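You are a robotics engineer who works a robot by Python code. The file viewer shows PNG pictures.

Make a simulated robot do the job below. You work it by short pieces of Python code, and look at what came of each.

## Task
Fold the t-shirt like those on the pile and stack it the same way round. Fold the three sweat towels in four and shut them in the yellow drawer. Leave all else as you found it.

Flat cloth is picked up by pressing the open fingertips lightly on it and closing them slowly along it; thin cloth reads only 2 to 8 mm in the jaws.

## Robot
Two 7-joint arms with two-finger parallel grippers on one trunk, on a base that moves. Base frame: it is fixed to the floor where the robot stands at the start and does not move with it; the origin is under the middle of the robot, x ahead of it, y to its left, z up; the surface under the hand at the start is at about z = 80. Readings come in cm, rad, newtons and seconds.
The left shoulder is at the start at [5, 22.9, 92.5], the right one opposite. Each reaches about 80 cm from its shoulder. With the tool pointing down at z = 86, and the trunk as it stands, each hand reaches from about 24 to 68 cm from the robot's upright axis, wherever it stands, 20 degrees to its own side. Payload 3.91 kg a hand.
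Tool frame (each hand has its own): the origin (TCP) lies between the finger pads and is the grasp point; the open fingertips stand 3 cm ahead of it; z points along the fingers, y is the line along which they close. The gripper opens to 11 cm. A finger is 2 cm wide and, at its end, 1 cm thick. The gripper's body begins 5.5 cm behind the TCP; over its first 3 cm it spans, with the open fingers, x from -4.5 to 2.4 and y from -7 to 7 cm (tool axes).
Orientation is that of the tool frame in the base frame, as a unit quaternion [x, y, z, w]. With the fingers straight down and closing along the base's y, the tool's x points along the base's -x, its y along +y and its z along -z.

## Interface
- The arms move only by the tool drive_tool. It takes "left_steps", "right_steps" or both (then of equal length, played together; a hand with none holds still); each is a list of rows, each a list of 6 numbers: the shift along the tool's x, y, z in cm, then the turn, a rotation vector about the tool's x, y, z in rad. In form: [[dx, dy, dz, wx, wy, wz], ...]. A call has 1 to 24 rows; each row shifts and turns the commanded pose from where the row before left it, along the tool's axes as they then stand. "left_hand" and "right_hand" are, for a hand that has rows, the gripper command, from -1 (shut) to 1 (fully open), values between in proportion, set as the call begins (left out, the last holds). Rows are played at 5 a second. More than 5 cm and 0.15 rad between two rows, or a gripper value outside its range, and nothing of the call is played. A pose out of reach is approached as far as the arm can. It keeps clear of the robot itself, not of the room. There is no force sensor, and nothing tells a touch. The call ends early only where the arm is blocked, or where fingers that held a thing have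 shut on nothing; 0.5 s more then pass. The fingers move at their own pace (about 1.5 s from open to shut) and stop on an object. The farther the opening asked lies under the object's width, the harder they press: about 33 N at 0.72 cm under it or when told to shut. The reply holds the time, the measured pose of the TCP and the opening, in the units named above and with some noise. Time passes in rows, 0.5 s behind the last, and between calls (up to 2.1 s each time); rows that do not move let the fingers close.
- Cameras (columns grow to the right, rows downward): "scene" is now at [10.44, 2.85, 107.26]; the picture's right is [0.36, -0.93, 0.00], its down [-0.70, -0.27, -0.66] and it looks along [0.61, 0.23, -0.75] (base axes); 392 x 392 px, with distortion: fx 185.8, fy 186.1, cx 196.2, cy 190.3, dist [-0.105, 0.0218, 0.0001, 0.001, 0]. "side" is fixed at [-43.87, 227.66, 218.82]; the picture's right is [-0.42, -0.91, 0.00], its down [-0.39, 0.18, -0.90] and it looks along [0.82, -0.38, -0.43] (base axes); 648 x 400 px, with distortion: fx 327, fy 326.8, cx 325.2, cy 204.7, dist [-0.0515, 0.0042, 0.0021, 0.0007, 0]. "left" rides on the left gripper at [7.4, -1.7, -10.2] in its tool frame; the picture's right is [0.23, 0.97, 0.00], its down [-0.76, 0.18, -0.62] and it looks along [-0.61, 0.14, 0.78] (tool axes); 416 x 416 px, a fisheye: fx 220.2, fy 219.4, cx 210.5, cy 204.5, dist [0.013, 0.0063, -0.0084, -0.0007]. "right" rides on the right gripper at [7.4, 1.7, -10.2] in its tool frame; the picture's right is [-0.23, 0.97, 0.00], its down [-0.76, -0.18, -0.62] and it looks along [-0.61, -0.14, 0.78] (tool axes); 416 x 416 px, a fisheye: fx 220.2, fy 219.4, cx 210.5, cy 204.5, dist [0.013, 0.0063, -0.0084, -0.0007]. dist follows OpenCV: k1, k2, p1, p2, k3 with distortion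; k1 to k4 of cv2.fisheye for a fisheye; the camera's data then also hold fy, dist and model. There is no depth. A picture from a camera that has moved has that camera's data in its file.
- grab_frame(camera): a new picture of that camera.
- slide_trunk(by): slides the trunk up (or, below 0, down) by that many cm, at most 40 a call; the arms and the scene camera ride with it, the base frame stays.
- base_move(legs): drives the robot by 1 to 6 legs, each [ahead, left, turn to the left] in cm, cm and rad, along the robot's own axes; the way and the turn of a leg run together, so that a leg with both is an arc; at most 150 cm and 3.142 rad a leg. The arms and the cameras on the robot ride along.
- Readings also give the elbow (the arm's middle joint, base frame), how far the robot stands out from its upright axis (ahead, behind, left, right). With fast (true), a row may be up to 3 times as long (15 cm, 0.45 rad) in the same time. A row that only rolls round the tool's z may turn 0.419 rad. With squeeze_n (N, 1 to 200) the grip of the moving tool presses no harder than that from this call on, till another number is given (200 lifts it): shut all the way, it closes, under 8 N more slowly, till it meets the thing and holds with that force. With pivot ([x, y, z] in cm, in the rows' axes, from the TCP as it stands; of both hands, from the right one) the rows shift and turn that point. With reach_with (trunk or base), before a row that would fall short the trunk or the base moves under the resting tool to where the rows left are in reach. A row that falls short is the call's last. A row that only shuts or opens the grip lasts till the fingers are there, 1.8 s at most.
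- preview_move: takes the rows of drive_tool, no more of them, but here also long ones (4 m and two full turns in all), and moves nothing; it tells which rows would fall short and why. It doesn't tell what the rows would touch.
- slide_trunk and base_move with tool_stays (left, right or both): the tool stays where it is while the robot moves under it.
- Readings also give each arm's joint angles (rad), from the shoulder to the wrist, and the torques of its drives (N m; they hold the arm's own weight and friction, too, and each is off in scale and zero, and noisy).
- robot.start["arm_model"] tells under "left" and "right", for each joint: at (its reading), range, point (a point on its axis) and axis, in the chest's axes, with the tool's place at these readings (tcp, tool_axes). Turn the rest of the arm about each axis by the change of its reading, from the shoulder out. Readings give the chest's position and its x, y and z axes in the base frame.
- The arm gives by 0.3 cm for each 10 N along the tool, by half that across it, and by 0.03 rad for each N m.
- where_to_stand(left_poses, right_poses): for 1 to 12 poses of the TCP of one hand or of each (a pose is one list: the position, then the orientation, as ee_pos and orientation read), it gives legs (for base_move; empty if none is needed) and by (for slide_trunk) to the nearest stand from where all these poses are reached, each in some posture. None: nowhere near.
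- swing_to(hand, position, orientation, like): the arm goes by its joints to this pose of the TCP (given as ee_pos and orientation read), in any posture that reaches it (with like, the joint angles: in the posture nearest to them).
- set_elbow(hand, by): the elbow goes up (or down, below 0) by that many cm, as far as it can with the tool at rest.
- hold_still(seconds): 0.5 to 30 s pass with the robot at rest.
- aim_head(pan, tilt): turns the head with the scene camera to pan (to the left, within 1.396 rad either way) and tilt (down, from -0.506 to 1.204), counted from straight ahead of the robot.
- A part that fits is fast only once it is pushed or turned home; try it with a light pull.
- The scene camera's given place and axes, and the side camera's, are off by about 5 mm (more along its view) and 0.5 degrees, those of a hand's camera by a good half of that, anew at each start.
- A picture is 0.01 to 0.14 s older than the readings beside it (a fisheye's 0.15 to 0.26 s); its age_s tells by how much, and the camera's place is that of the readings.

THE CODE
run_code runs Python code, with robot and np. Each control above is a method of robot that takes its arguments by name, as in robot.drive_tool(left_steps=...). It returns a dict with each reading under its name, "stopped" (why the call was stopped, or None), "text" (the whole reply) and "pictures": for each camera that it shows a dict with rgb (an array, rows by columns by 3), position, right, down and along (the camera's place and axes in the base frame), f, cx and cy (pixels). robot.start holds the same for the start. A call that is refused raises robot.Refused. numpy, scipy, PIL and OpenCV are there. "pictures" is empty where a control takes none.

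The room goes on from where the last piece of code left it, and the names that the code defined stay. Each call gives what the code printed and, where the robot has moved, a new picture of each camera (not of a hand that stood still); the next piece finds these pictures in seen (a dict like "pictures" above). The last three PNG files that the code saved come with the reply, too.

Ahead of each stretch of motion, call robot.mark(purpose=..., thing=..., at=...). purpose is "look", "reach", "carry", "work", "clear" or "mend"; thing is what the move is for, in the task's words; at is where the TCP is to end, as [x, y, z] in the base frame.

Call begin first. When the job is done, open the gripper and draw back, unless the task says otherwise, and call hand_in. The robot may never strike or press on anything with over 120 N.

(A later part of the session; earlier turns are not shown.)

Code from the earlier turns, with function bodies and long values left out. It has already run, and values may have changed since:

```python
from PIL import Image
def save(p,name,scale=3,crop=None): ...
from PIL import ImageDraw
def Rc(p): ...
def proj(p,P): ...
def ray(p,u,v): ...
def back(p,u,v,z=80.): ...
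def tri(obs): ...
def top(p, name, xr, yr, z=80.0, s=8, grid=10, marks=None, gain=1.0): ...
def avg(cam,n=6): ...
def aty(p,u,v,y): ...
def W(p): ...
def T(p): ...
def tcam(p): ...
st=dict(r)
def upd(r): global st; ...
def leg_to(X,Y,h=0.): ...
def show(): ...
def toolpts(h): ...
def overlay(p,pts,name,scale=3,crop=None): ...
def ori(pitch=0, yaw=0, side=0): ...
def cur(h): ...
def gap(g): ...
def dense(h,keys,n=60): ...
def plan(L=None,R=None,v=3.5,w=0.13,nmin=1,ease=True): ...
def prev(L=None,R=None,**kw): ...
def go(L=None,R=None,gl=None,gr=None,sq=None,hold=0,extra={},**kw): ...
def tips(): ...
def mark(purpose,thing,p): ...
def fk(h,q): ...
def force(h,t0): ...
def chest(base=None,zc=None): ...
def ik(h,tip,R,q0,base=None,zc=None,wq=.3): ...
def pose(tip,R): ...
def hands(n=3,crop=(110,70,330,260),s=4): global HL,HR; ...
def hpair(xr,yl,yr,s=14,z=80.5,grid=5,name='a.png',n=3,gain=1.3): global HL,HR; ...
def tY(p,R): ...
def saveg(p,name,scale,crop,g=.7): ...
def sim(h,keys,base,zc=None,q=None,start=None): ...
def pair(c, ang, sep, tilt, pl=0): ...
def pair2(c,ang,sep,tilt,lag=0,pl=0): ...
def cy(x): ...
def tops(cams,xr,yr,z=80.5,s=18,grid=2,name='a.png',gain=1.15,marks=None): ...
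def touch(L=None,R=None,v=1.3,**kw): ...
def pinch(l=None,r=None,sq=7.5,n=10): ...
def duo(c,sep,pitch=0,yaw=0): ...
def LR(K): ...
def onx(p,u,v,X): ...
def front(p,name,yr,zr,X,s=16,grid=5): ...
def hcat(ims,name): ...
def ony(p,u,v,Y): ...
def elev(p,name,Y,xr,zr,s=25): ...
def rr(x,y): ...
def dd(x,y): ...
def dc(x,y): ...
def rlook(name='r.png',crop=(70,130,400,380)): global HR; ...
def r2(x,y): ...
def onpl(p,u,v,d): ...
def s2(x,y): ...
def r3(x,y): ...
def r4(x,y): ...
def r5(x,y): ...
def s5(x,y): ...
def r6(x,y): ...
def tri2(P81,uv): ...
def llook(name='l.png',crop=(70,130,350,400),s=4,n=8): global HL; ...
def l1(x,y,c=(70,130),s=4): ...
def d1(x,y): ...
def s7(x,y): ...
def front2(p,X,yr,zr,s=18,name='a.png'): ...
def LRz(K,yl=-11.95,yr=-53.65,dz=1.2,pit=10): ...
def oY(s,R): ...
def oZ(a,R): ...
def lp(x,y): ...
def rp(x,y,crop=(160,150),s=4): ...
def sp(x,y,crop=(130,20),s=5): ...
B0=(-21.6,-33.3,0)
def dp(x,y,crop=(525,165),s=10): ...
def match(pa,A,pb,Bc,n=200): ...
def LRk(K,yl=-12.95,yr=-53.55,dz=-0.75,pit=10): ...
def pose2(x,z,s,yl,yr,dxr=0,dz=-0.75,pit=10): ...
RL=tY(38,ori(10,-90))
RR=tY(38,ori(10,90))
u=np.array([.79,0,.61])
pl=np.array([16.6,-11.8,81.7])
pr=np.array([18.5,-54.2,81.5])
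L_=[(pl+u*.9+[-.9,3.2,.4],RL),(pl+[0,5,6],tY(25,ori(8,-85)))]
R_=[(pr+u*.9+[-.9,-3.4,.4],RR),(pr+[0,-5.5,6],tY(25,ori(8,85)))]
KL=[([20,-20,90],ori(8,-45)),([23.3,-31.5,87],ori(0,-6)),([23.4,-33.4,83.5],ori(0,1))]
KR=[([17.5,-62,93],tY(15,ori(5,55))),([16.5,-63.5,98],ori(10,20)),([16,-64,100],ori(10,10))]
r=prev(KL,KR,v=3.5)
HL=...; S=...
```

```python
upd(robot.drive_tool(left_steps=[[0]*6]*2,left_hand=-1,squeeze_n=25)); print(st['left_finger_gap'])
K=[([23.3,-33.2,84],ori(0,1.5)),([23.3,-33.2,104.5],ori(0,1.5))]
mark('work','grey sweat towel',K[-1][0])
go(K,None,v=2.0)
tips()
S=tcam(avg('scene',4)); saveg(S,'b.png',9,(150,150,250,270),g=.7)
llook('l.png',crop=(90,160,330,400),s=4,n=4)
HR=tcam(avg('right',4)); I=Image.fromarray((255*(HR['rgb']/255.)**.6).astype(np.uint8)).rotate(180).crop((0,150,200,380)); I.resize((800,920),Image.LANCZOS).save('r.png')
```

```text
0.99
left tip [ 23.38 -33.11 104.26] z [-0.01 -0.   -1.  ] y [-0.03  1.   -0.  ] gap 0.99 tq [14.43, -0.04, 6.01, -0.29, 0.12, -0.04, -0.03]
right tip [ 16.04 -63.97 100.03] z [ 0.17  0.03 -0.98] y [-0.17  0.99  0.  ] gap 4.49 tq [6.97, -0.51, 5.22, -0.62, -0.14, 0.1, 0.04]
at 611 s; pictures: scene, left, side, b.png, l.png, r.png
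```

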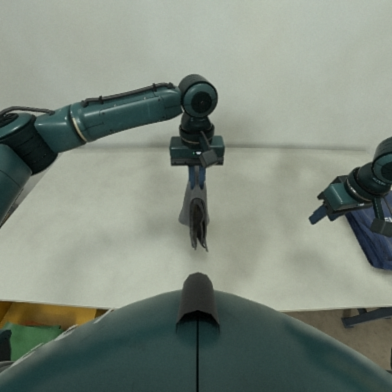

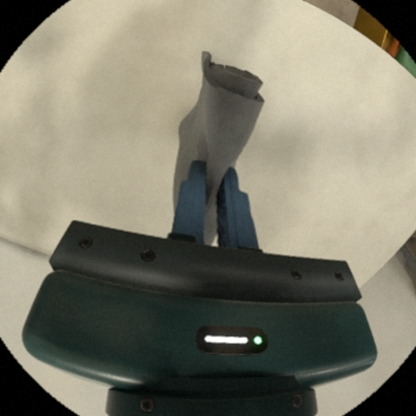

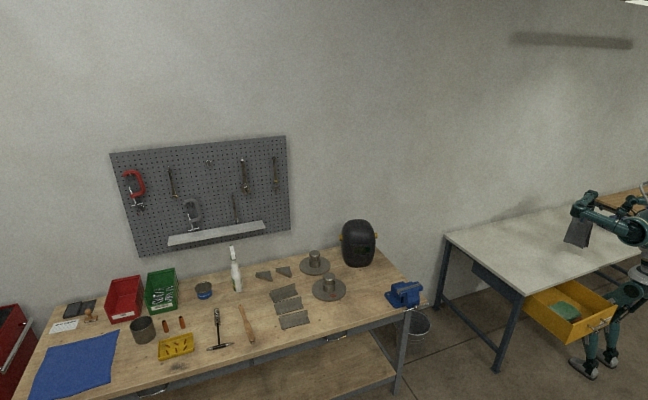

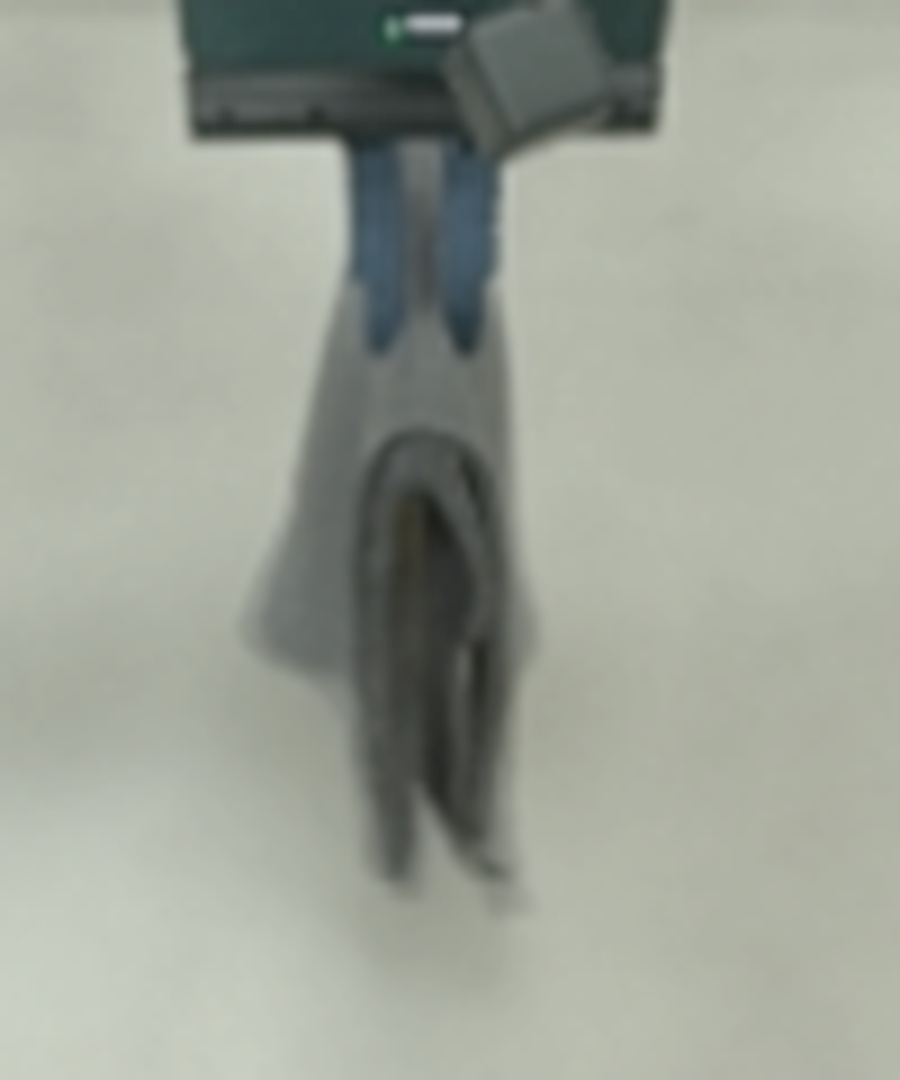

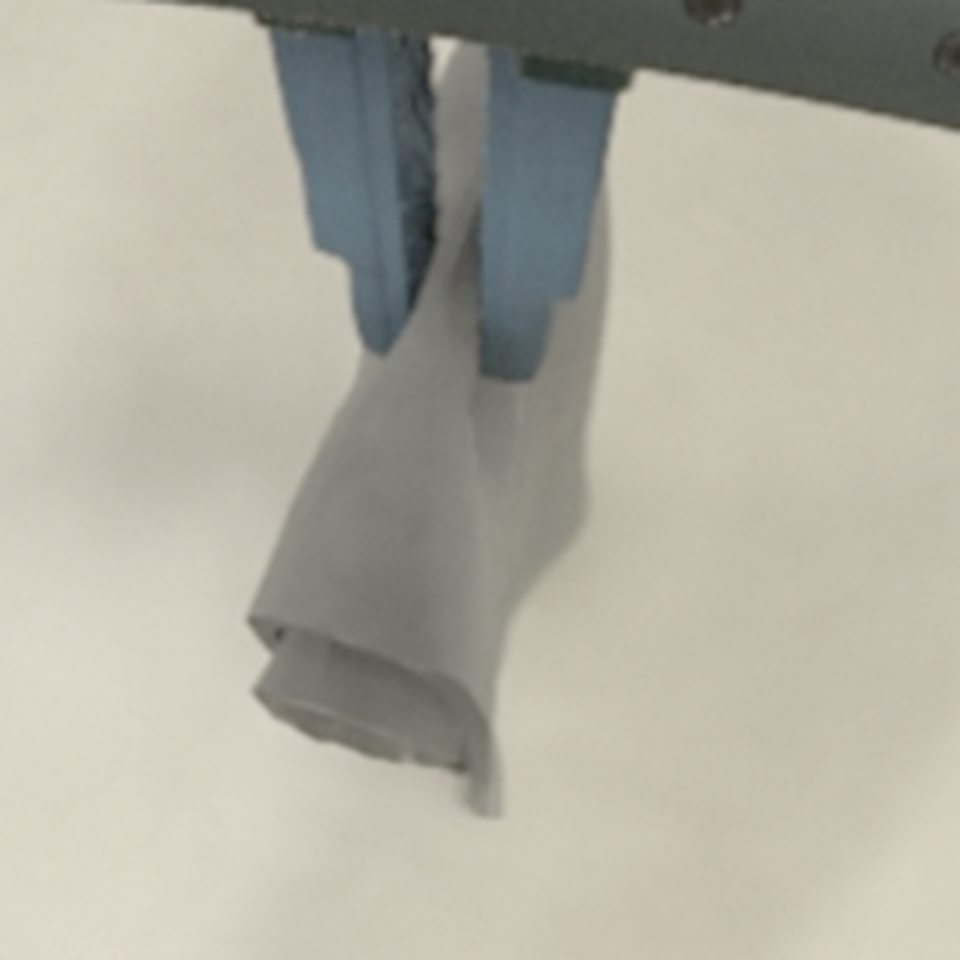

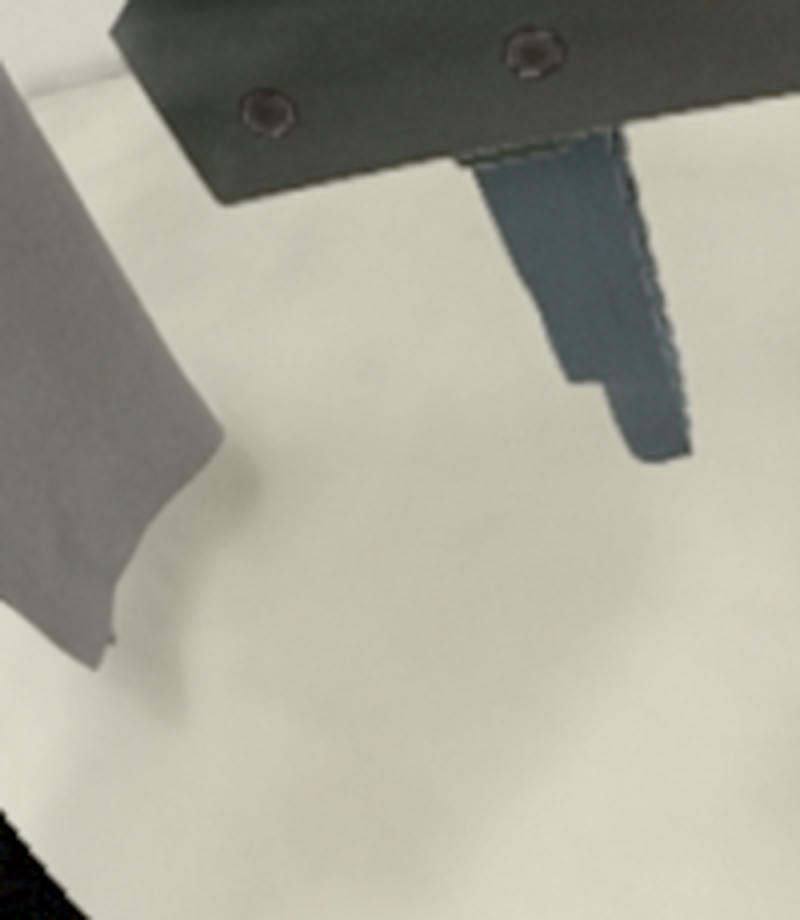

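```python
print(tri([(S,*sp(505,880,(150,150),9)),(HR,*rp(95,670,(0,150)))]),tri([(S,*sp(538,635,(150,150),9)),(HR,*rp(225,435,(0,150)))]))
K=[([20,-18,106],ori(0,0,4)),([8,8,106],ori(0,0,15)),([-9.5,22,103],ori(0,0,25)),([-11.5,30,92.5],ori(0,0,31))]
r=prev(K,None,v=3.6)
if 'every row' in r['text']:
    mark('carry','grey sweat towel',K[-1][0])
    go(K,None,v=3.6)
    upd(robot.hold_still(seconds=1.5))
    tips()
    llook('l.png',crop=(90,160,330,416),s=4,n=4)
    SD=tcam(avg('side',8)); saveg(SD,'b.png',12,(530,260,610,340),g=.6)
    S=tcam(avg('scene',6)); saveg(S,'c.png',10,(0,290,100,360))
```

```text
(array([ 15.01126808, -36.13711099,  86.30352575]), [array([0.4, 2.5]), array([0.5, 4.6])]) (array([ 26.56567849, -37.70454629,  85.06380212]), [array([ 0. , -0.2]), array([-0. , -0.3])])
24 rows; every row is in reach
left tip [-11.41  29.97  92.33] z [-0.    0.51 -0.86] y [0.   0.86 0.51] gap 0.97 tq [-3.79, 1.55, 5.15, 0.67, -0.59, -0.04, -0.02]
right tip [ 16.04 -63.98 100.03] z [ 0.17  0.03 -0.98] y [-0.17  0.99  0.  ] gap 4.49 tq [7.14, -1.45, 4.89, -0.18, -0.14, 0.1, -0.03]
at 618 s; pictures: scene, left, side, l.png, b.png, c.png
```

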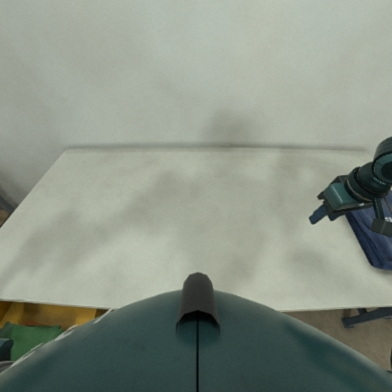

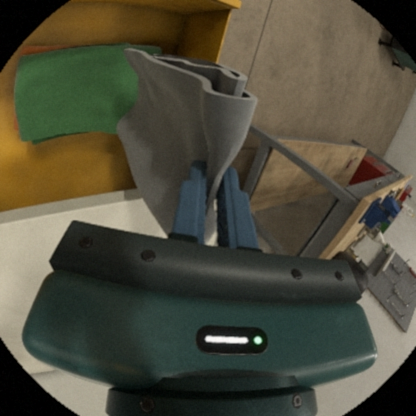

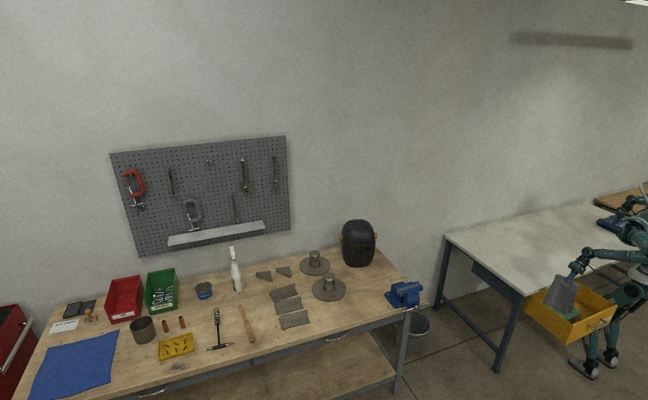

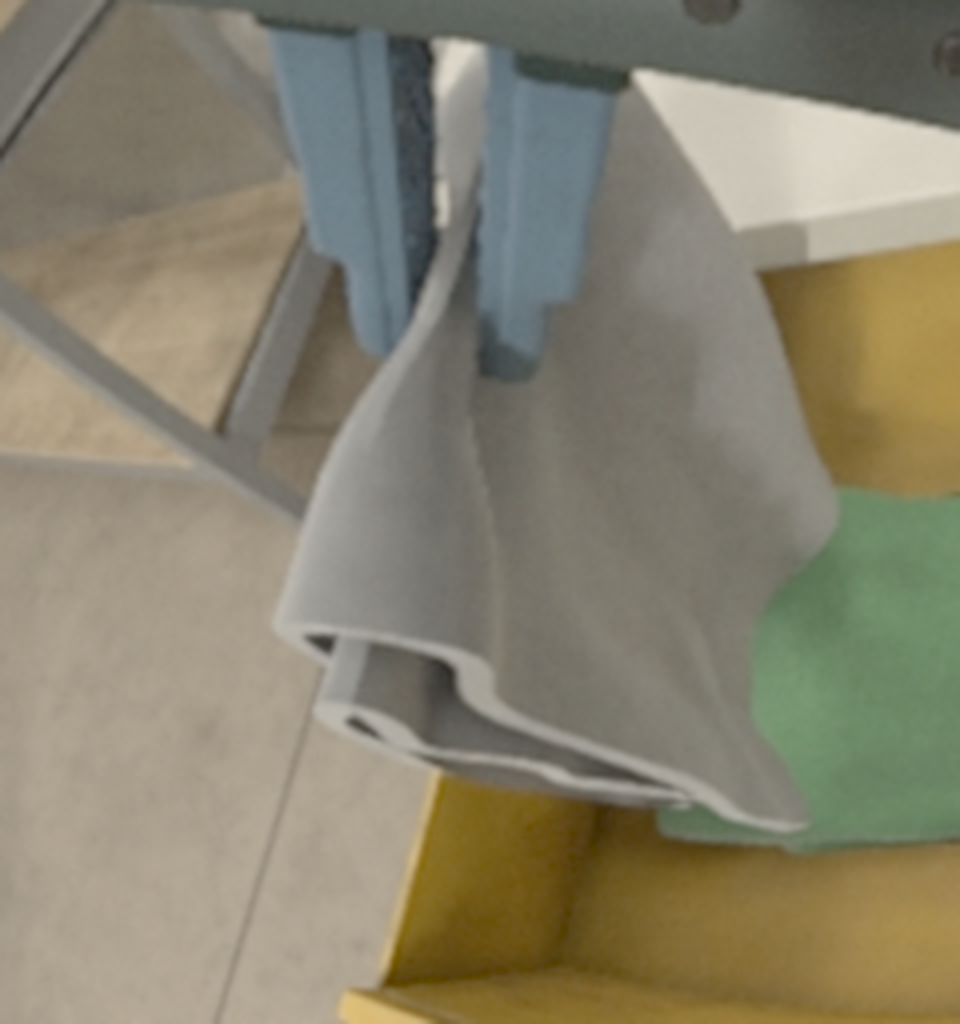

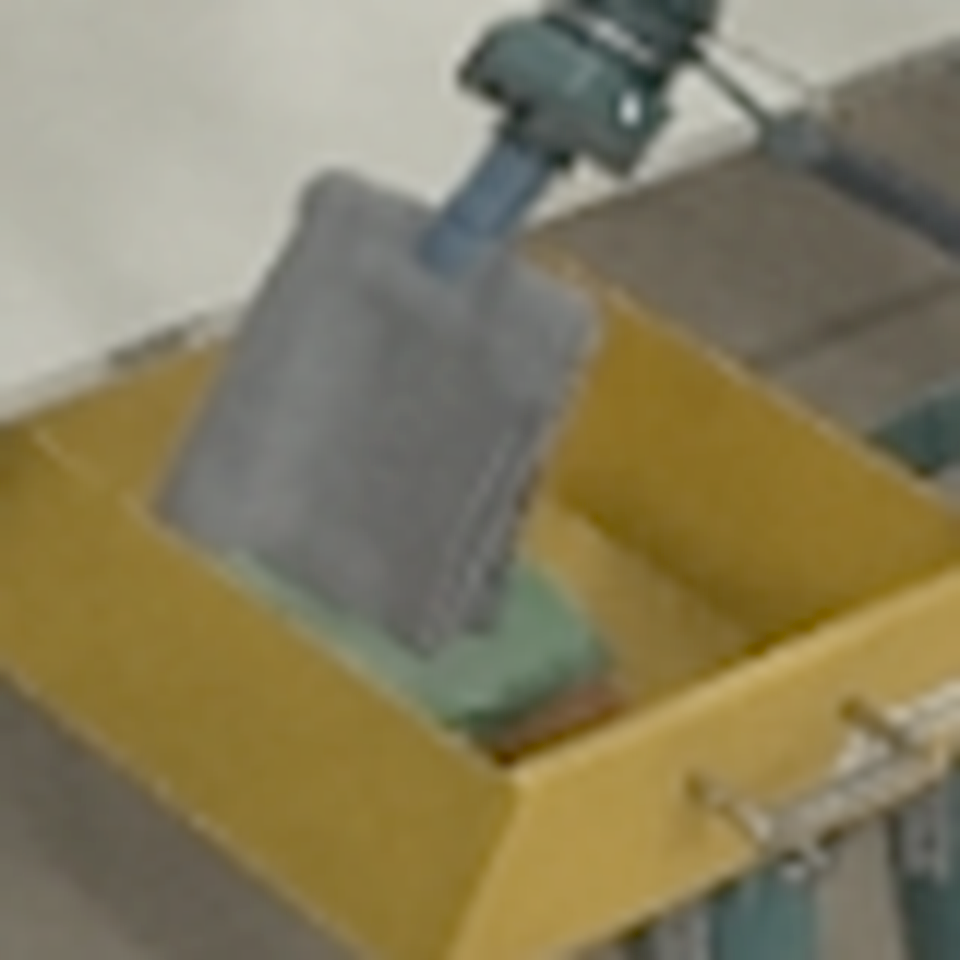

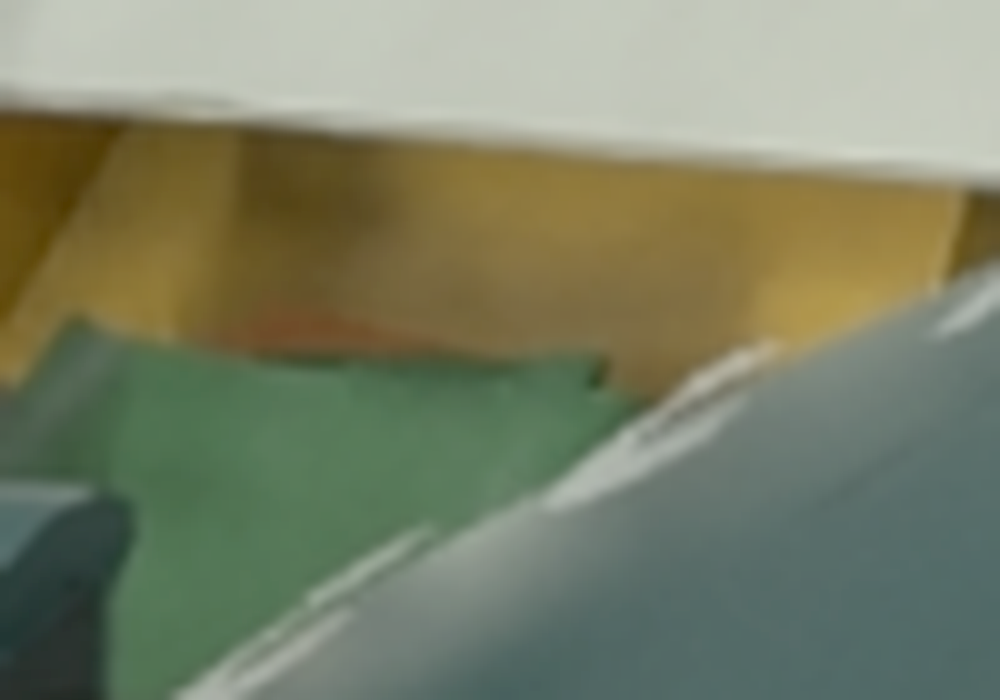

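```python
for px in [(805,825),(752,700),(765,610),(835,520),(690,803)]:
    print(px,back(HL,*rp(*px,(90,160)),73.4).round(1))
# stack height from this hand view and the side/scene views
print(tri([(HL,*rp(658,835,(90,160))),(S,*sp(0,0))])[0]*0)
HLg=HL
I=Image.fromarray((255*(HL['rgb']/255.)**.55).astype(np.uint8)).rotate(180).crop((240,250,416,400)); I.resize((176*6,150*6),Image.LANCZOS).save('l.png')
for z in (65,66,67,68):
    print(z,back(HL,*rp(658,835,(90,160)),z).round(1),back(HL,20,141,z).round(1),back(HL,21,55,z).round(1),back(S,*sp(75,315,(0,290),10),z).round(1),back(S,*sp(605,355,(0,290),10),z).round(1))
```

```text
(805, 825) [-18.   27.1  73.4]
(752, 700) [-14.   29.3  73.4]
(765, 610) [-10.8  29.2  73.4]
(835, 520) [-7.6 27.  73.4]
(690, 803) [-17.6  30.9  73.4]
[-0. -0.  0.]
65 [-18.8  34.6  65. ] [-3.8 10.9 65. ] [-17.9  12.1  65. ] [-3.3 32.7 65. ] [-3.4 12.9 65. ]
66 [-18.8  34.3  66. ] [-4.2 11.2 66. ] [-18.   12.4  66. ] [-3.4 31.8 66. ] [-3.5 12.3 66. ]
67 [-18.8  34.   67. ] [-4.6 11.4 67. ] [-18.   12.6  67. ] [-3.5 30.9 67. ] [-3.6 11.6 67. ]
68 [-18.8  33.6  68. ] [-5.  11.7 68. ] [-18.   12.9  68. ] [-3.5 30.  68. ] [-3.7 11.  68. ]
at 618 s; pictures: l.png
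```

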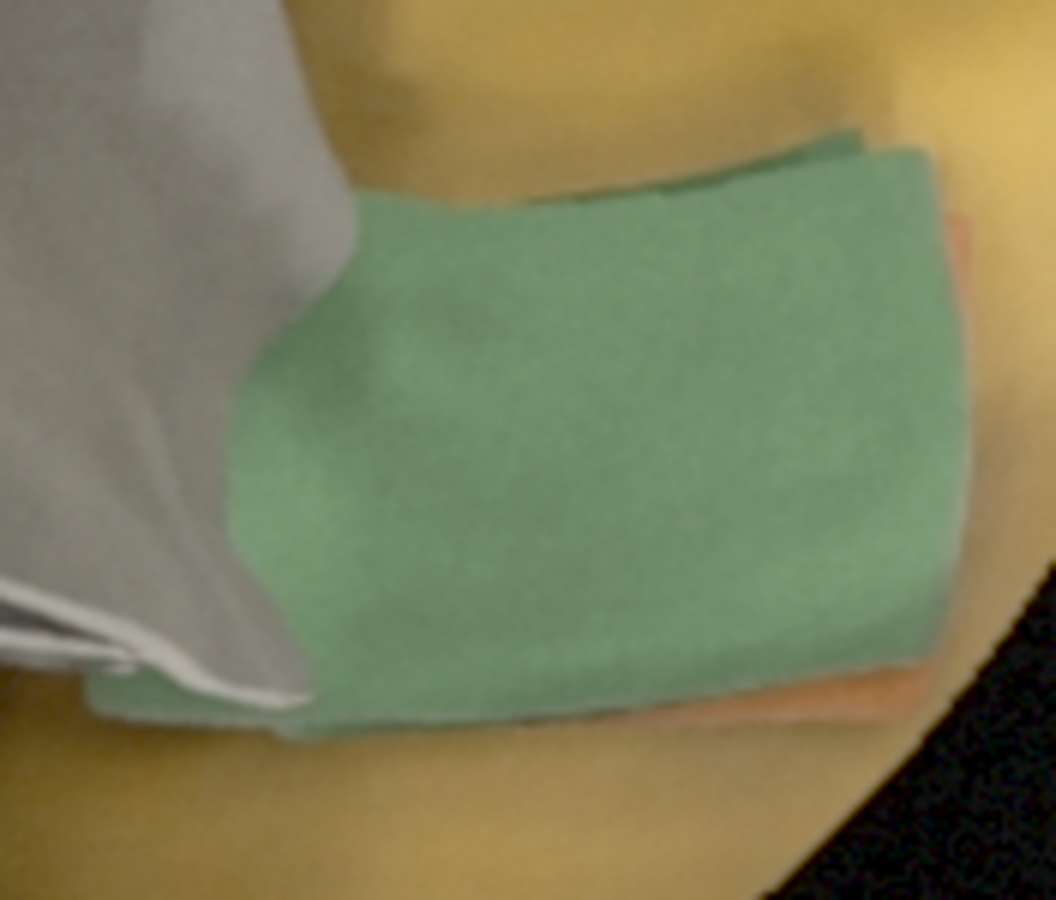

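```python
K=[([-11.4,32.4,87.5],ori(0,0,32)),([-11.4,32.2,84.7],ori(0,0,33)),([-11.4,29,83.2],ori(0,0,33)),([-11.4,25,79.8],ori(0,0,33)),([-11.4,19,74.6],ori(0,0,34)),([-11.4,14.3,70.2],ori(0,0,35)),([-11.4,13.0,69.0],ori(0,0,35))]
r=prev(K,None,v=2.0)
if 'every row' in r['text']:
    mark('carry','grey sweat towel',K[-1][0])
    go(K,None,v=2.0)
    tips()
    llook('l.png',crop=(40,100,380,416),s=3)
    SD=tcam(avg('side',8)); saveg(SD,'b.png',12,(530,270,610,340),g=.6)
    S=tcam(avg('scene',6)); saveg(S,'c.png',10,(0,290,100,360))
```

```text
18 rows; every row is in reach
left tip [-11.34  13.06  68.97] z [ 0.01  0.58 -0.82] y [-0.    0.82  0.58] gap 0.94 tq [2.32, 6.91, 0.0, 2.44, 0.18, -0.54, 0.03]
right tip [ 16.03 -63.99 100.02] z [ 0.17  0.03 -0.98] y [-0.17  0.99  0.  ] gap 4.49 tq [7.02, -1.28, 5.05, -0.61, -0.1, 0.12, -0.04]
at 623 s; pictures: scene, left, side, l.png, b.png, c.png
```

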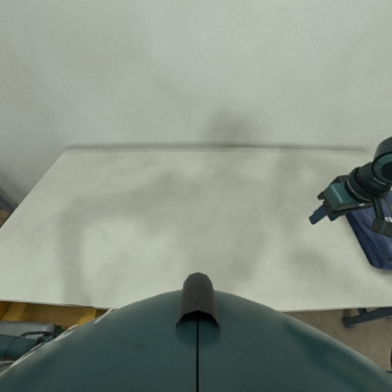

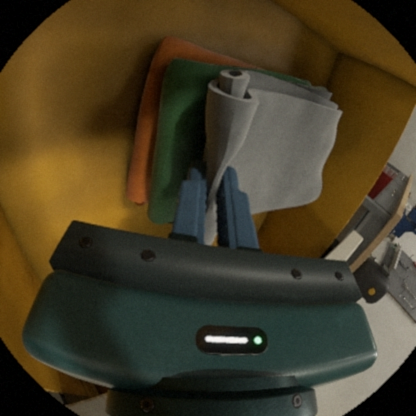

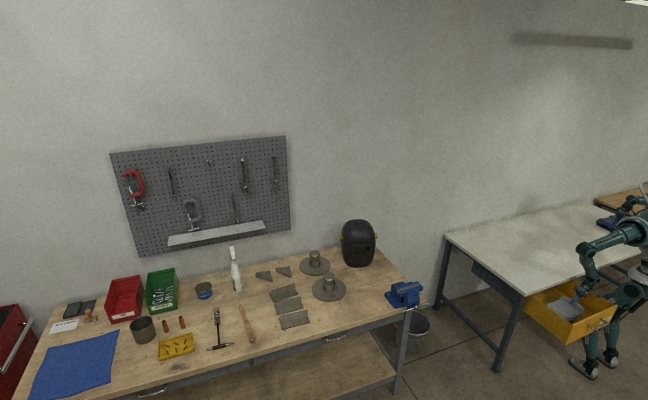

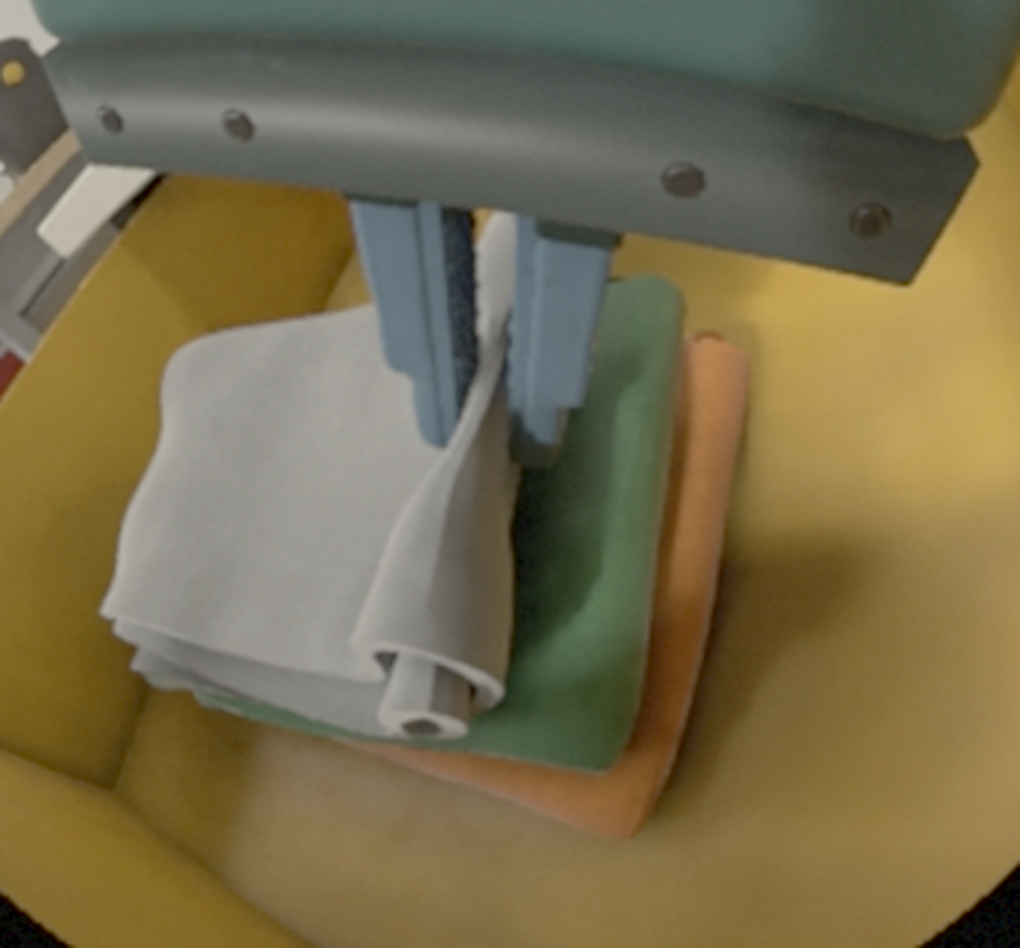

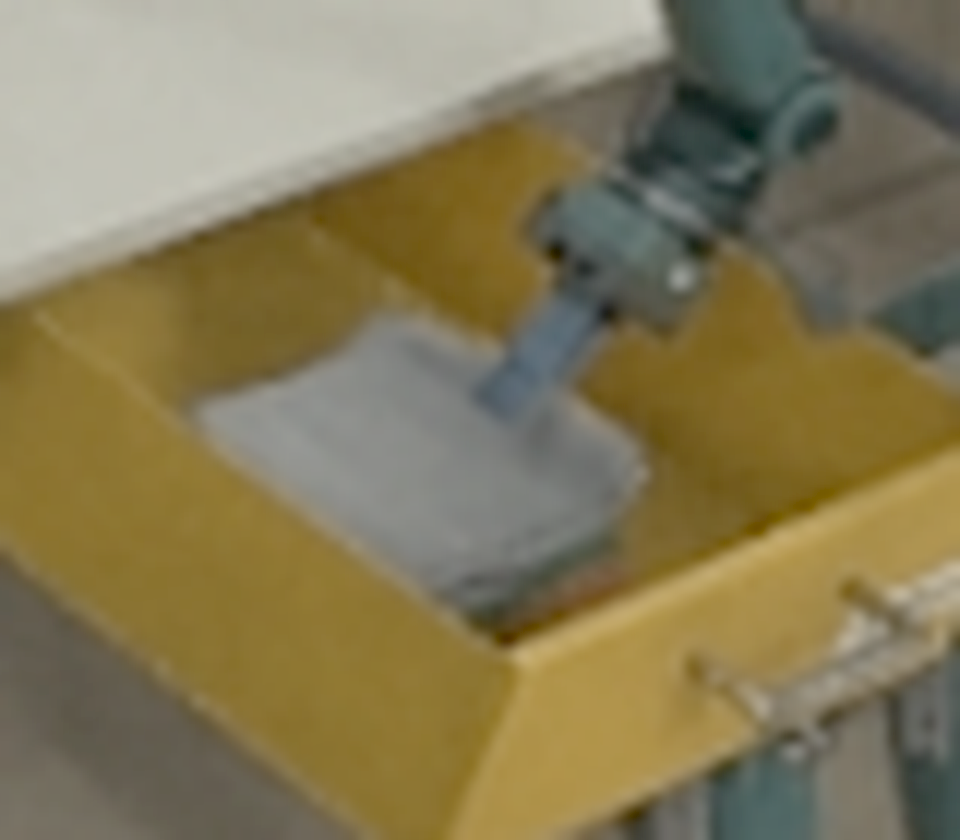

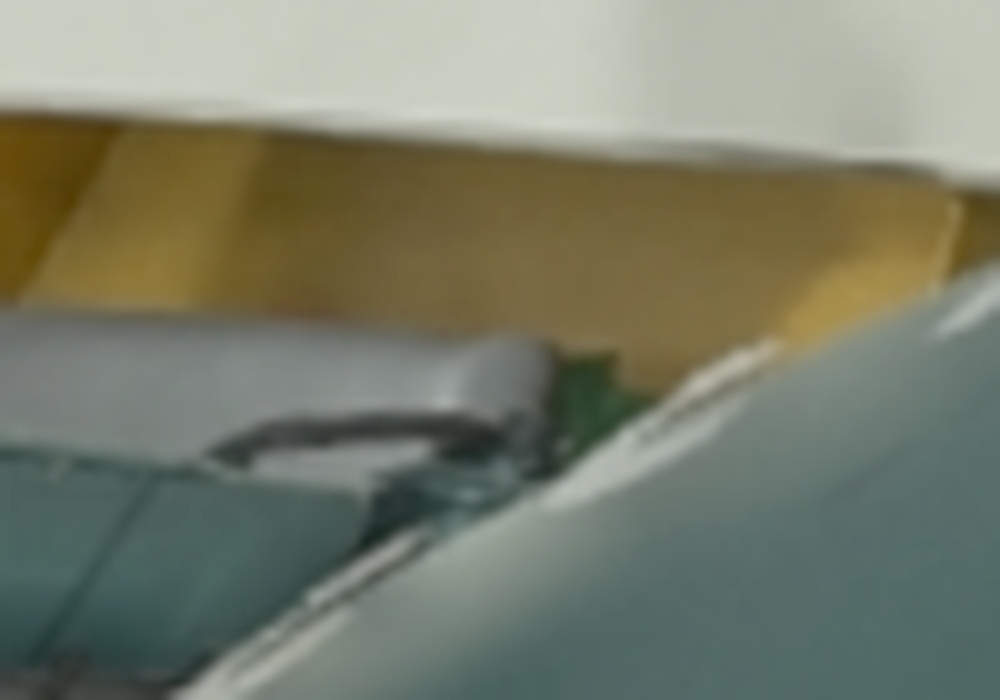

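```python
K1=[([-11.4,11.9,69.0],ori(0,0,34))]
K2=[([-11.4,9.5,72],ori(0,0,22)),([-11.8,11.5,80],ori(0,0,10)),([-14,17,89],ori(0,-10,3))]
mark('clear','grey sweat towel',K2[-1][0])
go(K1,None,gl=4,nmin=4,ease=False)
go(K2,None,v=3.0)
tips()
llook('l.png',crop=(40,160,380,416),s=3)
tops([HL],(-36,2),(0,42),z=67,s=22,grid=2,gain=1.5)
SD=tcam(avg('side',8)); saveg(SD,'b.png',10,(520,270,620,350))
R50=tY(50,ori(0,-90))
KH=[([-26,18,88],tY(18,ori(0,-50))),([-35,17.7,81],tY(42,ori(0,-85))),([-35.2,17.7,73.7],R50),([-30.9,17.7,70.05],R50)]
r=prev(KH,None,v=3.5)
r=prev(KH+[([-0.9,17.7,70.05],R50),([-6,17.7,74.5],R50)],None,v=3.5)
sim('left',KH+[([-15,17.7,70.05],R50),([-0.9,17.7,70.05],R50)],B0)
```

```text
left tip [-13.91  17.06  89.02] z [ 0.01  0.06 -1.  ] y [0.17 0.98 0.06] gap 4.05 tq [0.17, 9.86, 0.16, -0.41, -0.06, -0.11, 0.05]
right tip [ 16.02 -63.98 100.01] z [ 0.17  0.03 -0.98] y [-0.17  0.99  0.  ] gap 4.49 tq [6.81, -0.72, 5.2, 0.23, -0.04, 0.07, 0.04]
17 rows; every row is in reach
27 rows; every row is in reach
  left [-26  18  88] [ 0.63  2.37 -2.35  2.05  0.7   0.39 -0.51] 0.0 0.0 elb [-30.  12. 138.]
  left [-35.  18.  81.] [ 1.22  2.51 -2.51  1.52 -0.25  0.83 -0.46] 7.1 0.325 elb [-40.   9. 129.]
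  left [-35.  18.  74.] [ 2.3   2.51 -2.51  0.09 -0.75  1.73 -0.9 ] 5.12 0.237 elb [-34.   9. 105.]
  left [-31.  18.  70.] [ 2.42  2.51 -2.51  0.09 -0.82  1.65 -0.88] 5.12 0.236 elb [-31.   9. 103.]
  left [-15.  18.  70.] [ 2.71  2.51 -2.51  0.09 -0.87  1.59 -0.84] 6.37 0.3 elb [-25.   9.  99.]
  left [-1. 18. 70.] [ 2.91  2.51 -2.51  0.32 -1.08  1.39 -0.57] 7.67 0.364 elb [-21.   9.  98.]
at 626 s; pictures: scene, left, side, l.png, a.png, b.png
```

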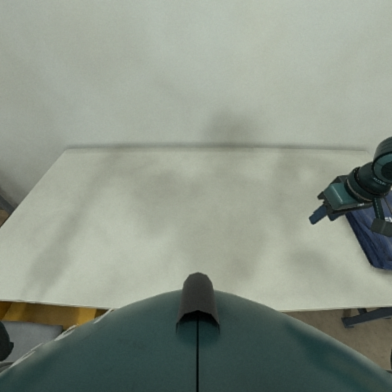

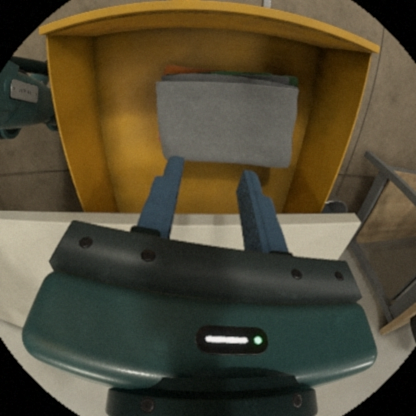

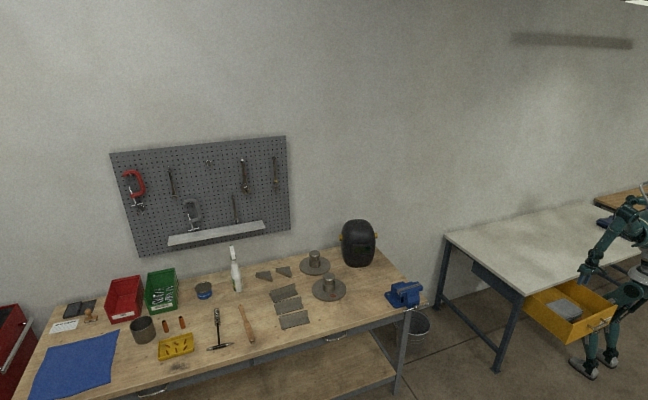

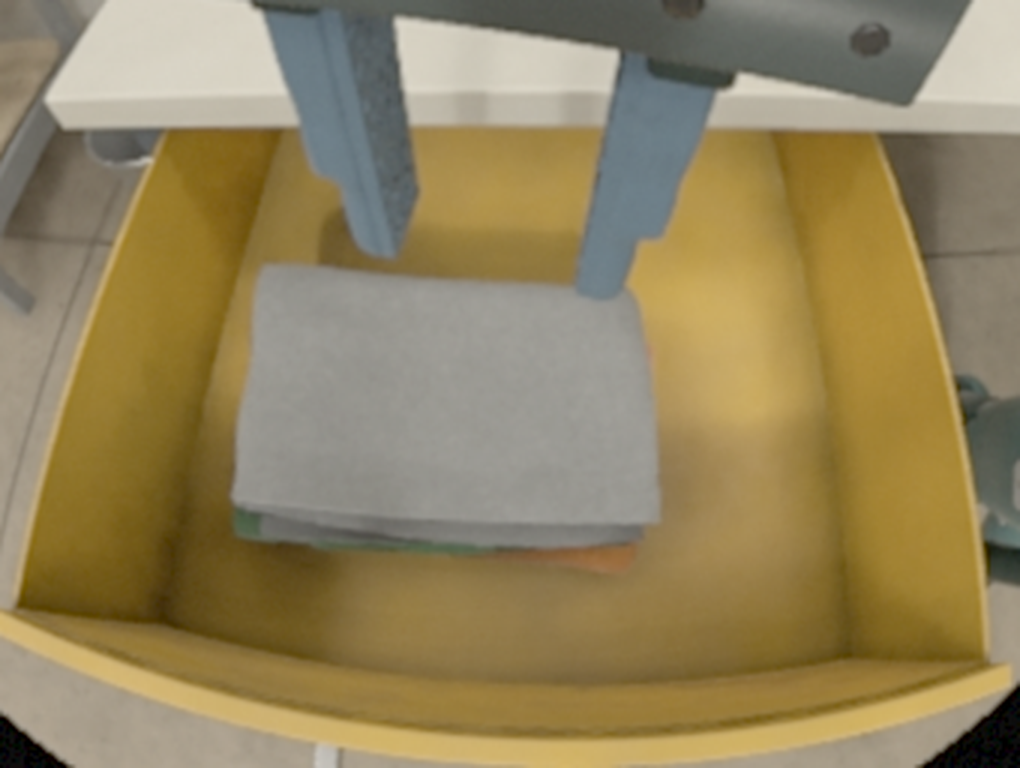

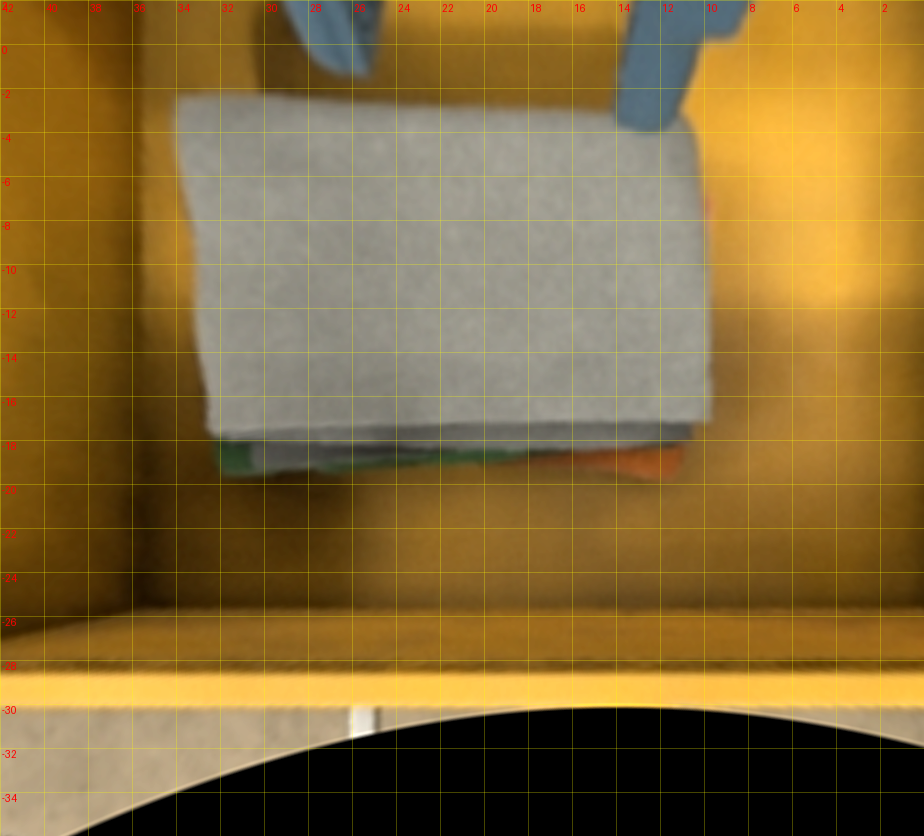

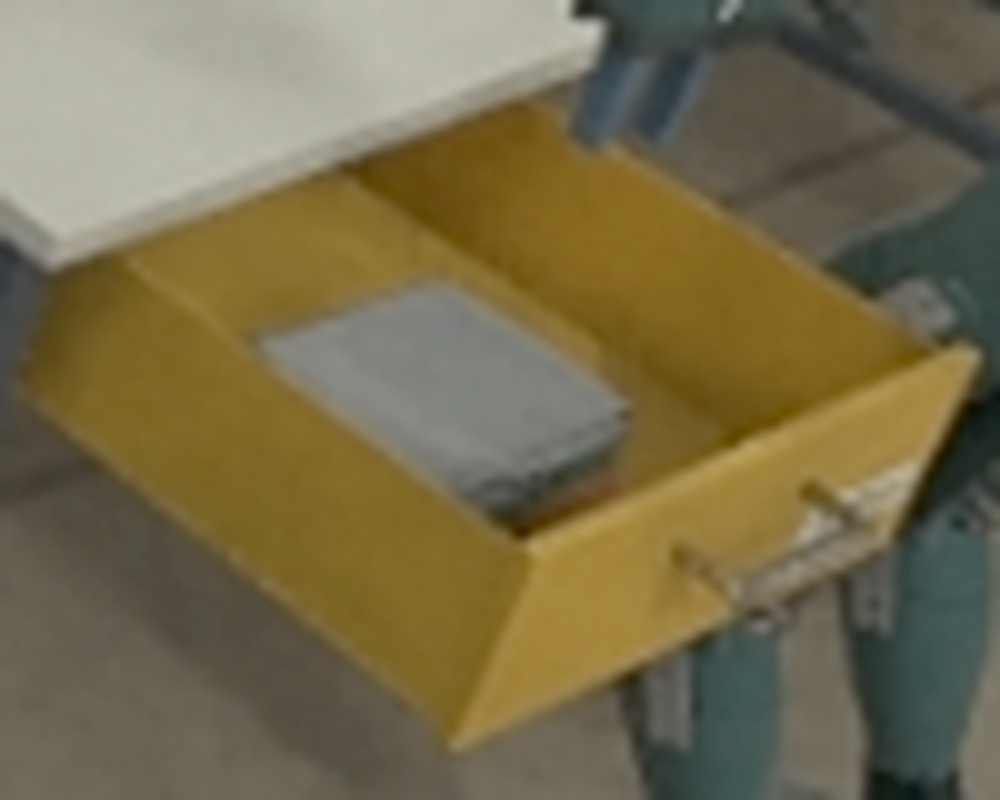

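```python
KH=[([-26,18,88],tY(18,ori(0,-50))),([-35,17.7,81],tY(42,ori(0,-85))),([-35.4,17.7,73.9],R50)]
r=prev(KH,None,v=3.4)
if 'every row' in r['text']:
    mark('reach','yellow drawer',[-30.9,17.7,70.05])
    go(KH,None,v=3.4,gl=4.0)
    tips(); print(np.round(st['left_joint angles'],2))
    HL=tcam(avg('left',4))
    I=Image.fromarray((255*(HL['rgb']/255.)**.6).astype(np.uint8)).resize((1040,1040),Image.LANCZOS); D=ImageDraw.Draw(I)
    for y in np.arange(8,28.1,2):
        u,v=(proj(HL,np.array([-32.3,y,71.2]))+.5)*2.5; D.ellipse([u-3,v-3,u+3,v+3],outline=(255,0,0))
    I.rotate(180).save('l.png')
    SD=tcam(avg('side',8)); saveg(SD,'b.png',10,(550,270,648,350))
```

```text
15 rows; every row is in reach
left tip [-35.49  17.57  73.9 ] z [ 0.77 -0.01 -0.64] y [0.64 0.   0.77] gap 4.05 tq [-7.82, 9.51, -3.85, 0.75, 0.23, 0.68, -0.01]
right tip [ 16.02 -64.01 100.01] z [ 0.17  0.03 -0.98] y [-0.17  0.99 -0.  ] gap 4.49 tq [7.11, -1.54, 5.36, -0.48, -0.18, 0.16, 0.01]
[-0.61  0.92 -2.    0.88  1.84  1.82 -1.48]
at 631 s; pictures: scene, left, side, l.png, b.png
```

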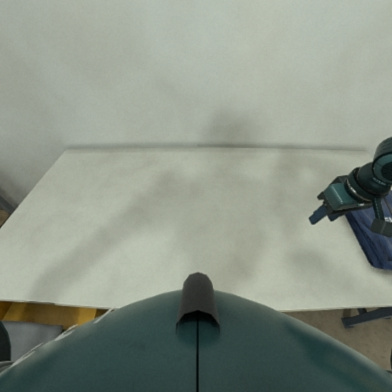

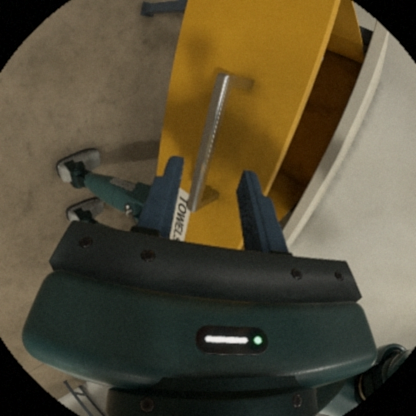

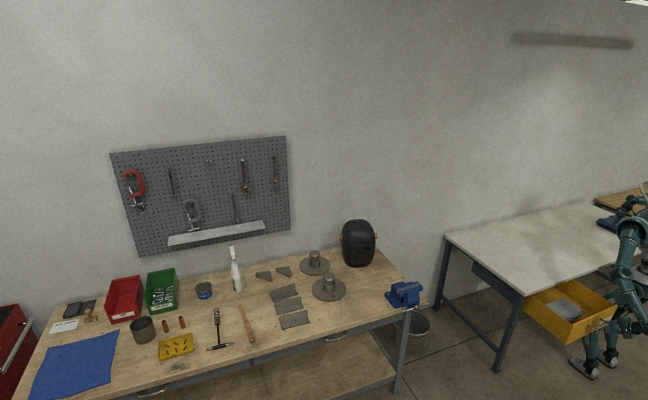

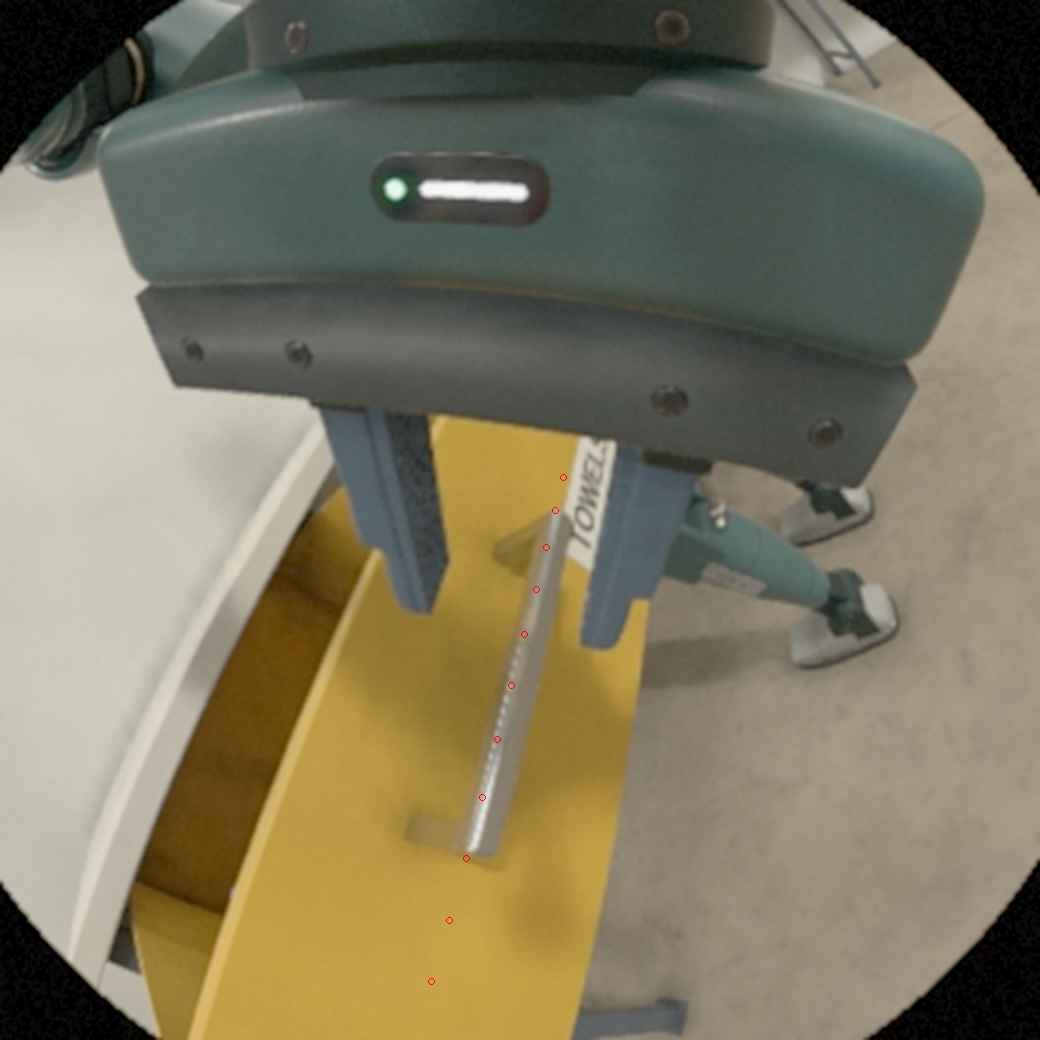

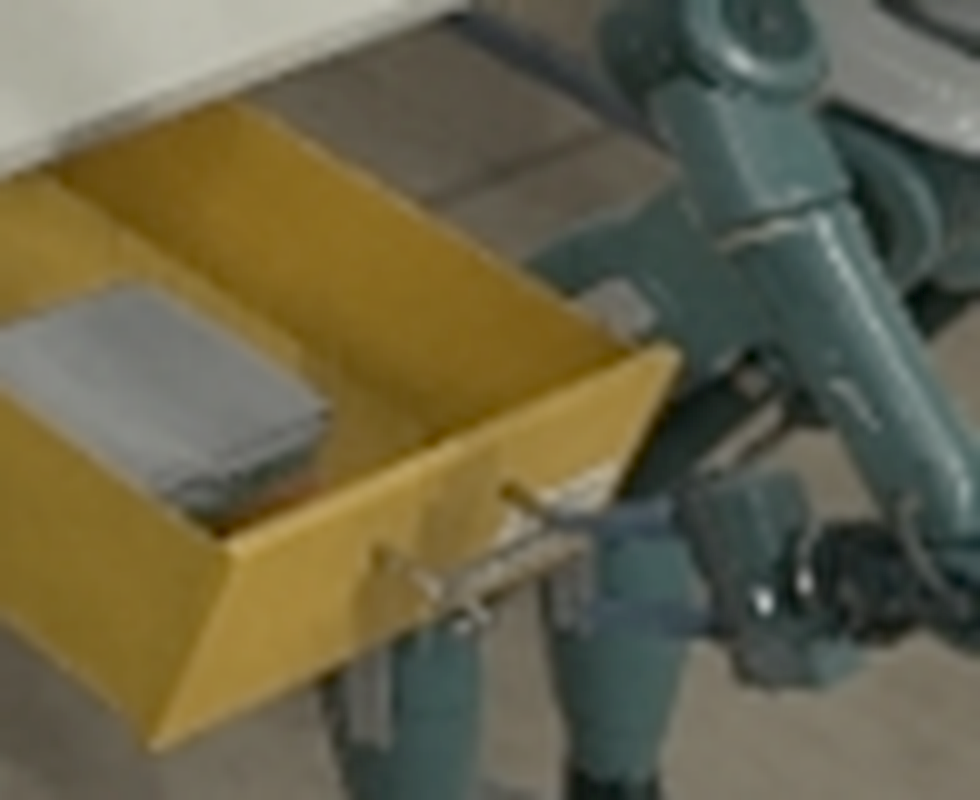

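```python
g=np.array([-31.2,17.4,69.7])
r=prev([(g,R50),(g+[30.4,0,0],R50)],None,v=2.6)
if 'every row' in r['text']:
    go([(g,R50)],None,v=2.0)
    upd(robot.drive_tool(left_steps=[[0]*6],left_hand=-1,squeeze_n=20))
    tips()
    llook('l.png',crop=(90,160,330,400),s=3,n=3)
    if 1.1<st['left_finger_gap']<2.0:
        mark('work','yellow drawer',g+[30,0,0])
        go([(g+[28.3,0,0],R50)],None,v=2.2)
        tips()
        SD=tcam(avg('side',8)); saveg(SD,'b.png',10,(505,255,605,335))
```

```text
16 rows; every row is in reach
left tip [-31.06  17.51  70.08] z [ 0.77 -0.   -0.64] y [0.64 0.01 0.77] gap 1.68 tq [-6.62, 6.96, -3.56, 0.41, 0.3, -1.92, -0.16]
right tip [ 16.09 -64.1   99.94] z [ 0.17  0.03 -0.98] y [-0.17  0.99  0.  ] gap 4.49 tq [6.74, -1.26, 5.33, 0.04, -0.1, 0.06, 0.03]
left tip [-3.17 17.58 69.81] z [ 0.77  0.01 -0.64] y [0.64 0.   0.77] gap 1.68 tq [-0.22, 5.89, -0.94, 0.16, -0.07, -1.38, -0.1]
right tip [ 15.99 -64.11  99.98] z [ 0.18  0.03 -0.98] y [-0.17  0.99 -0.  ] gap 4.49 tq [7.73, -1.16, 5.26, -0.41, -0.02, 0.06, -0.01]
at 637 s; pictures: scene, left, side, l.png, b.png
```

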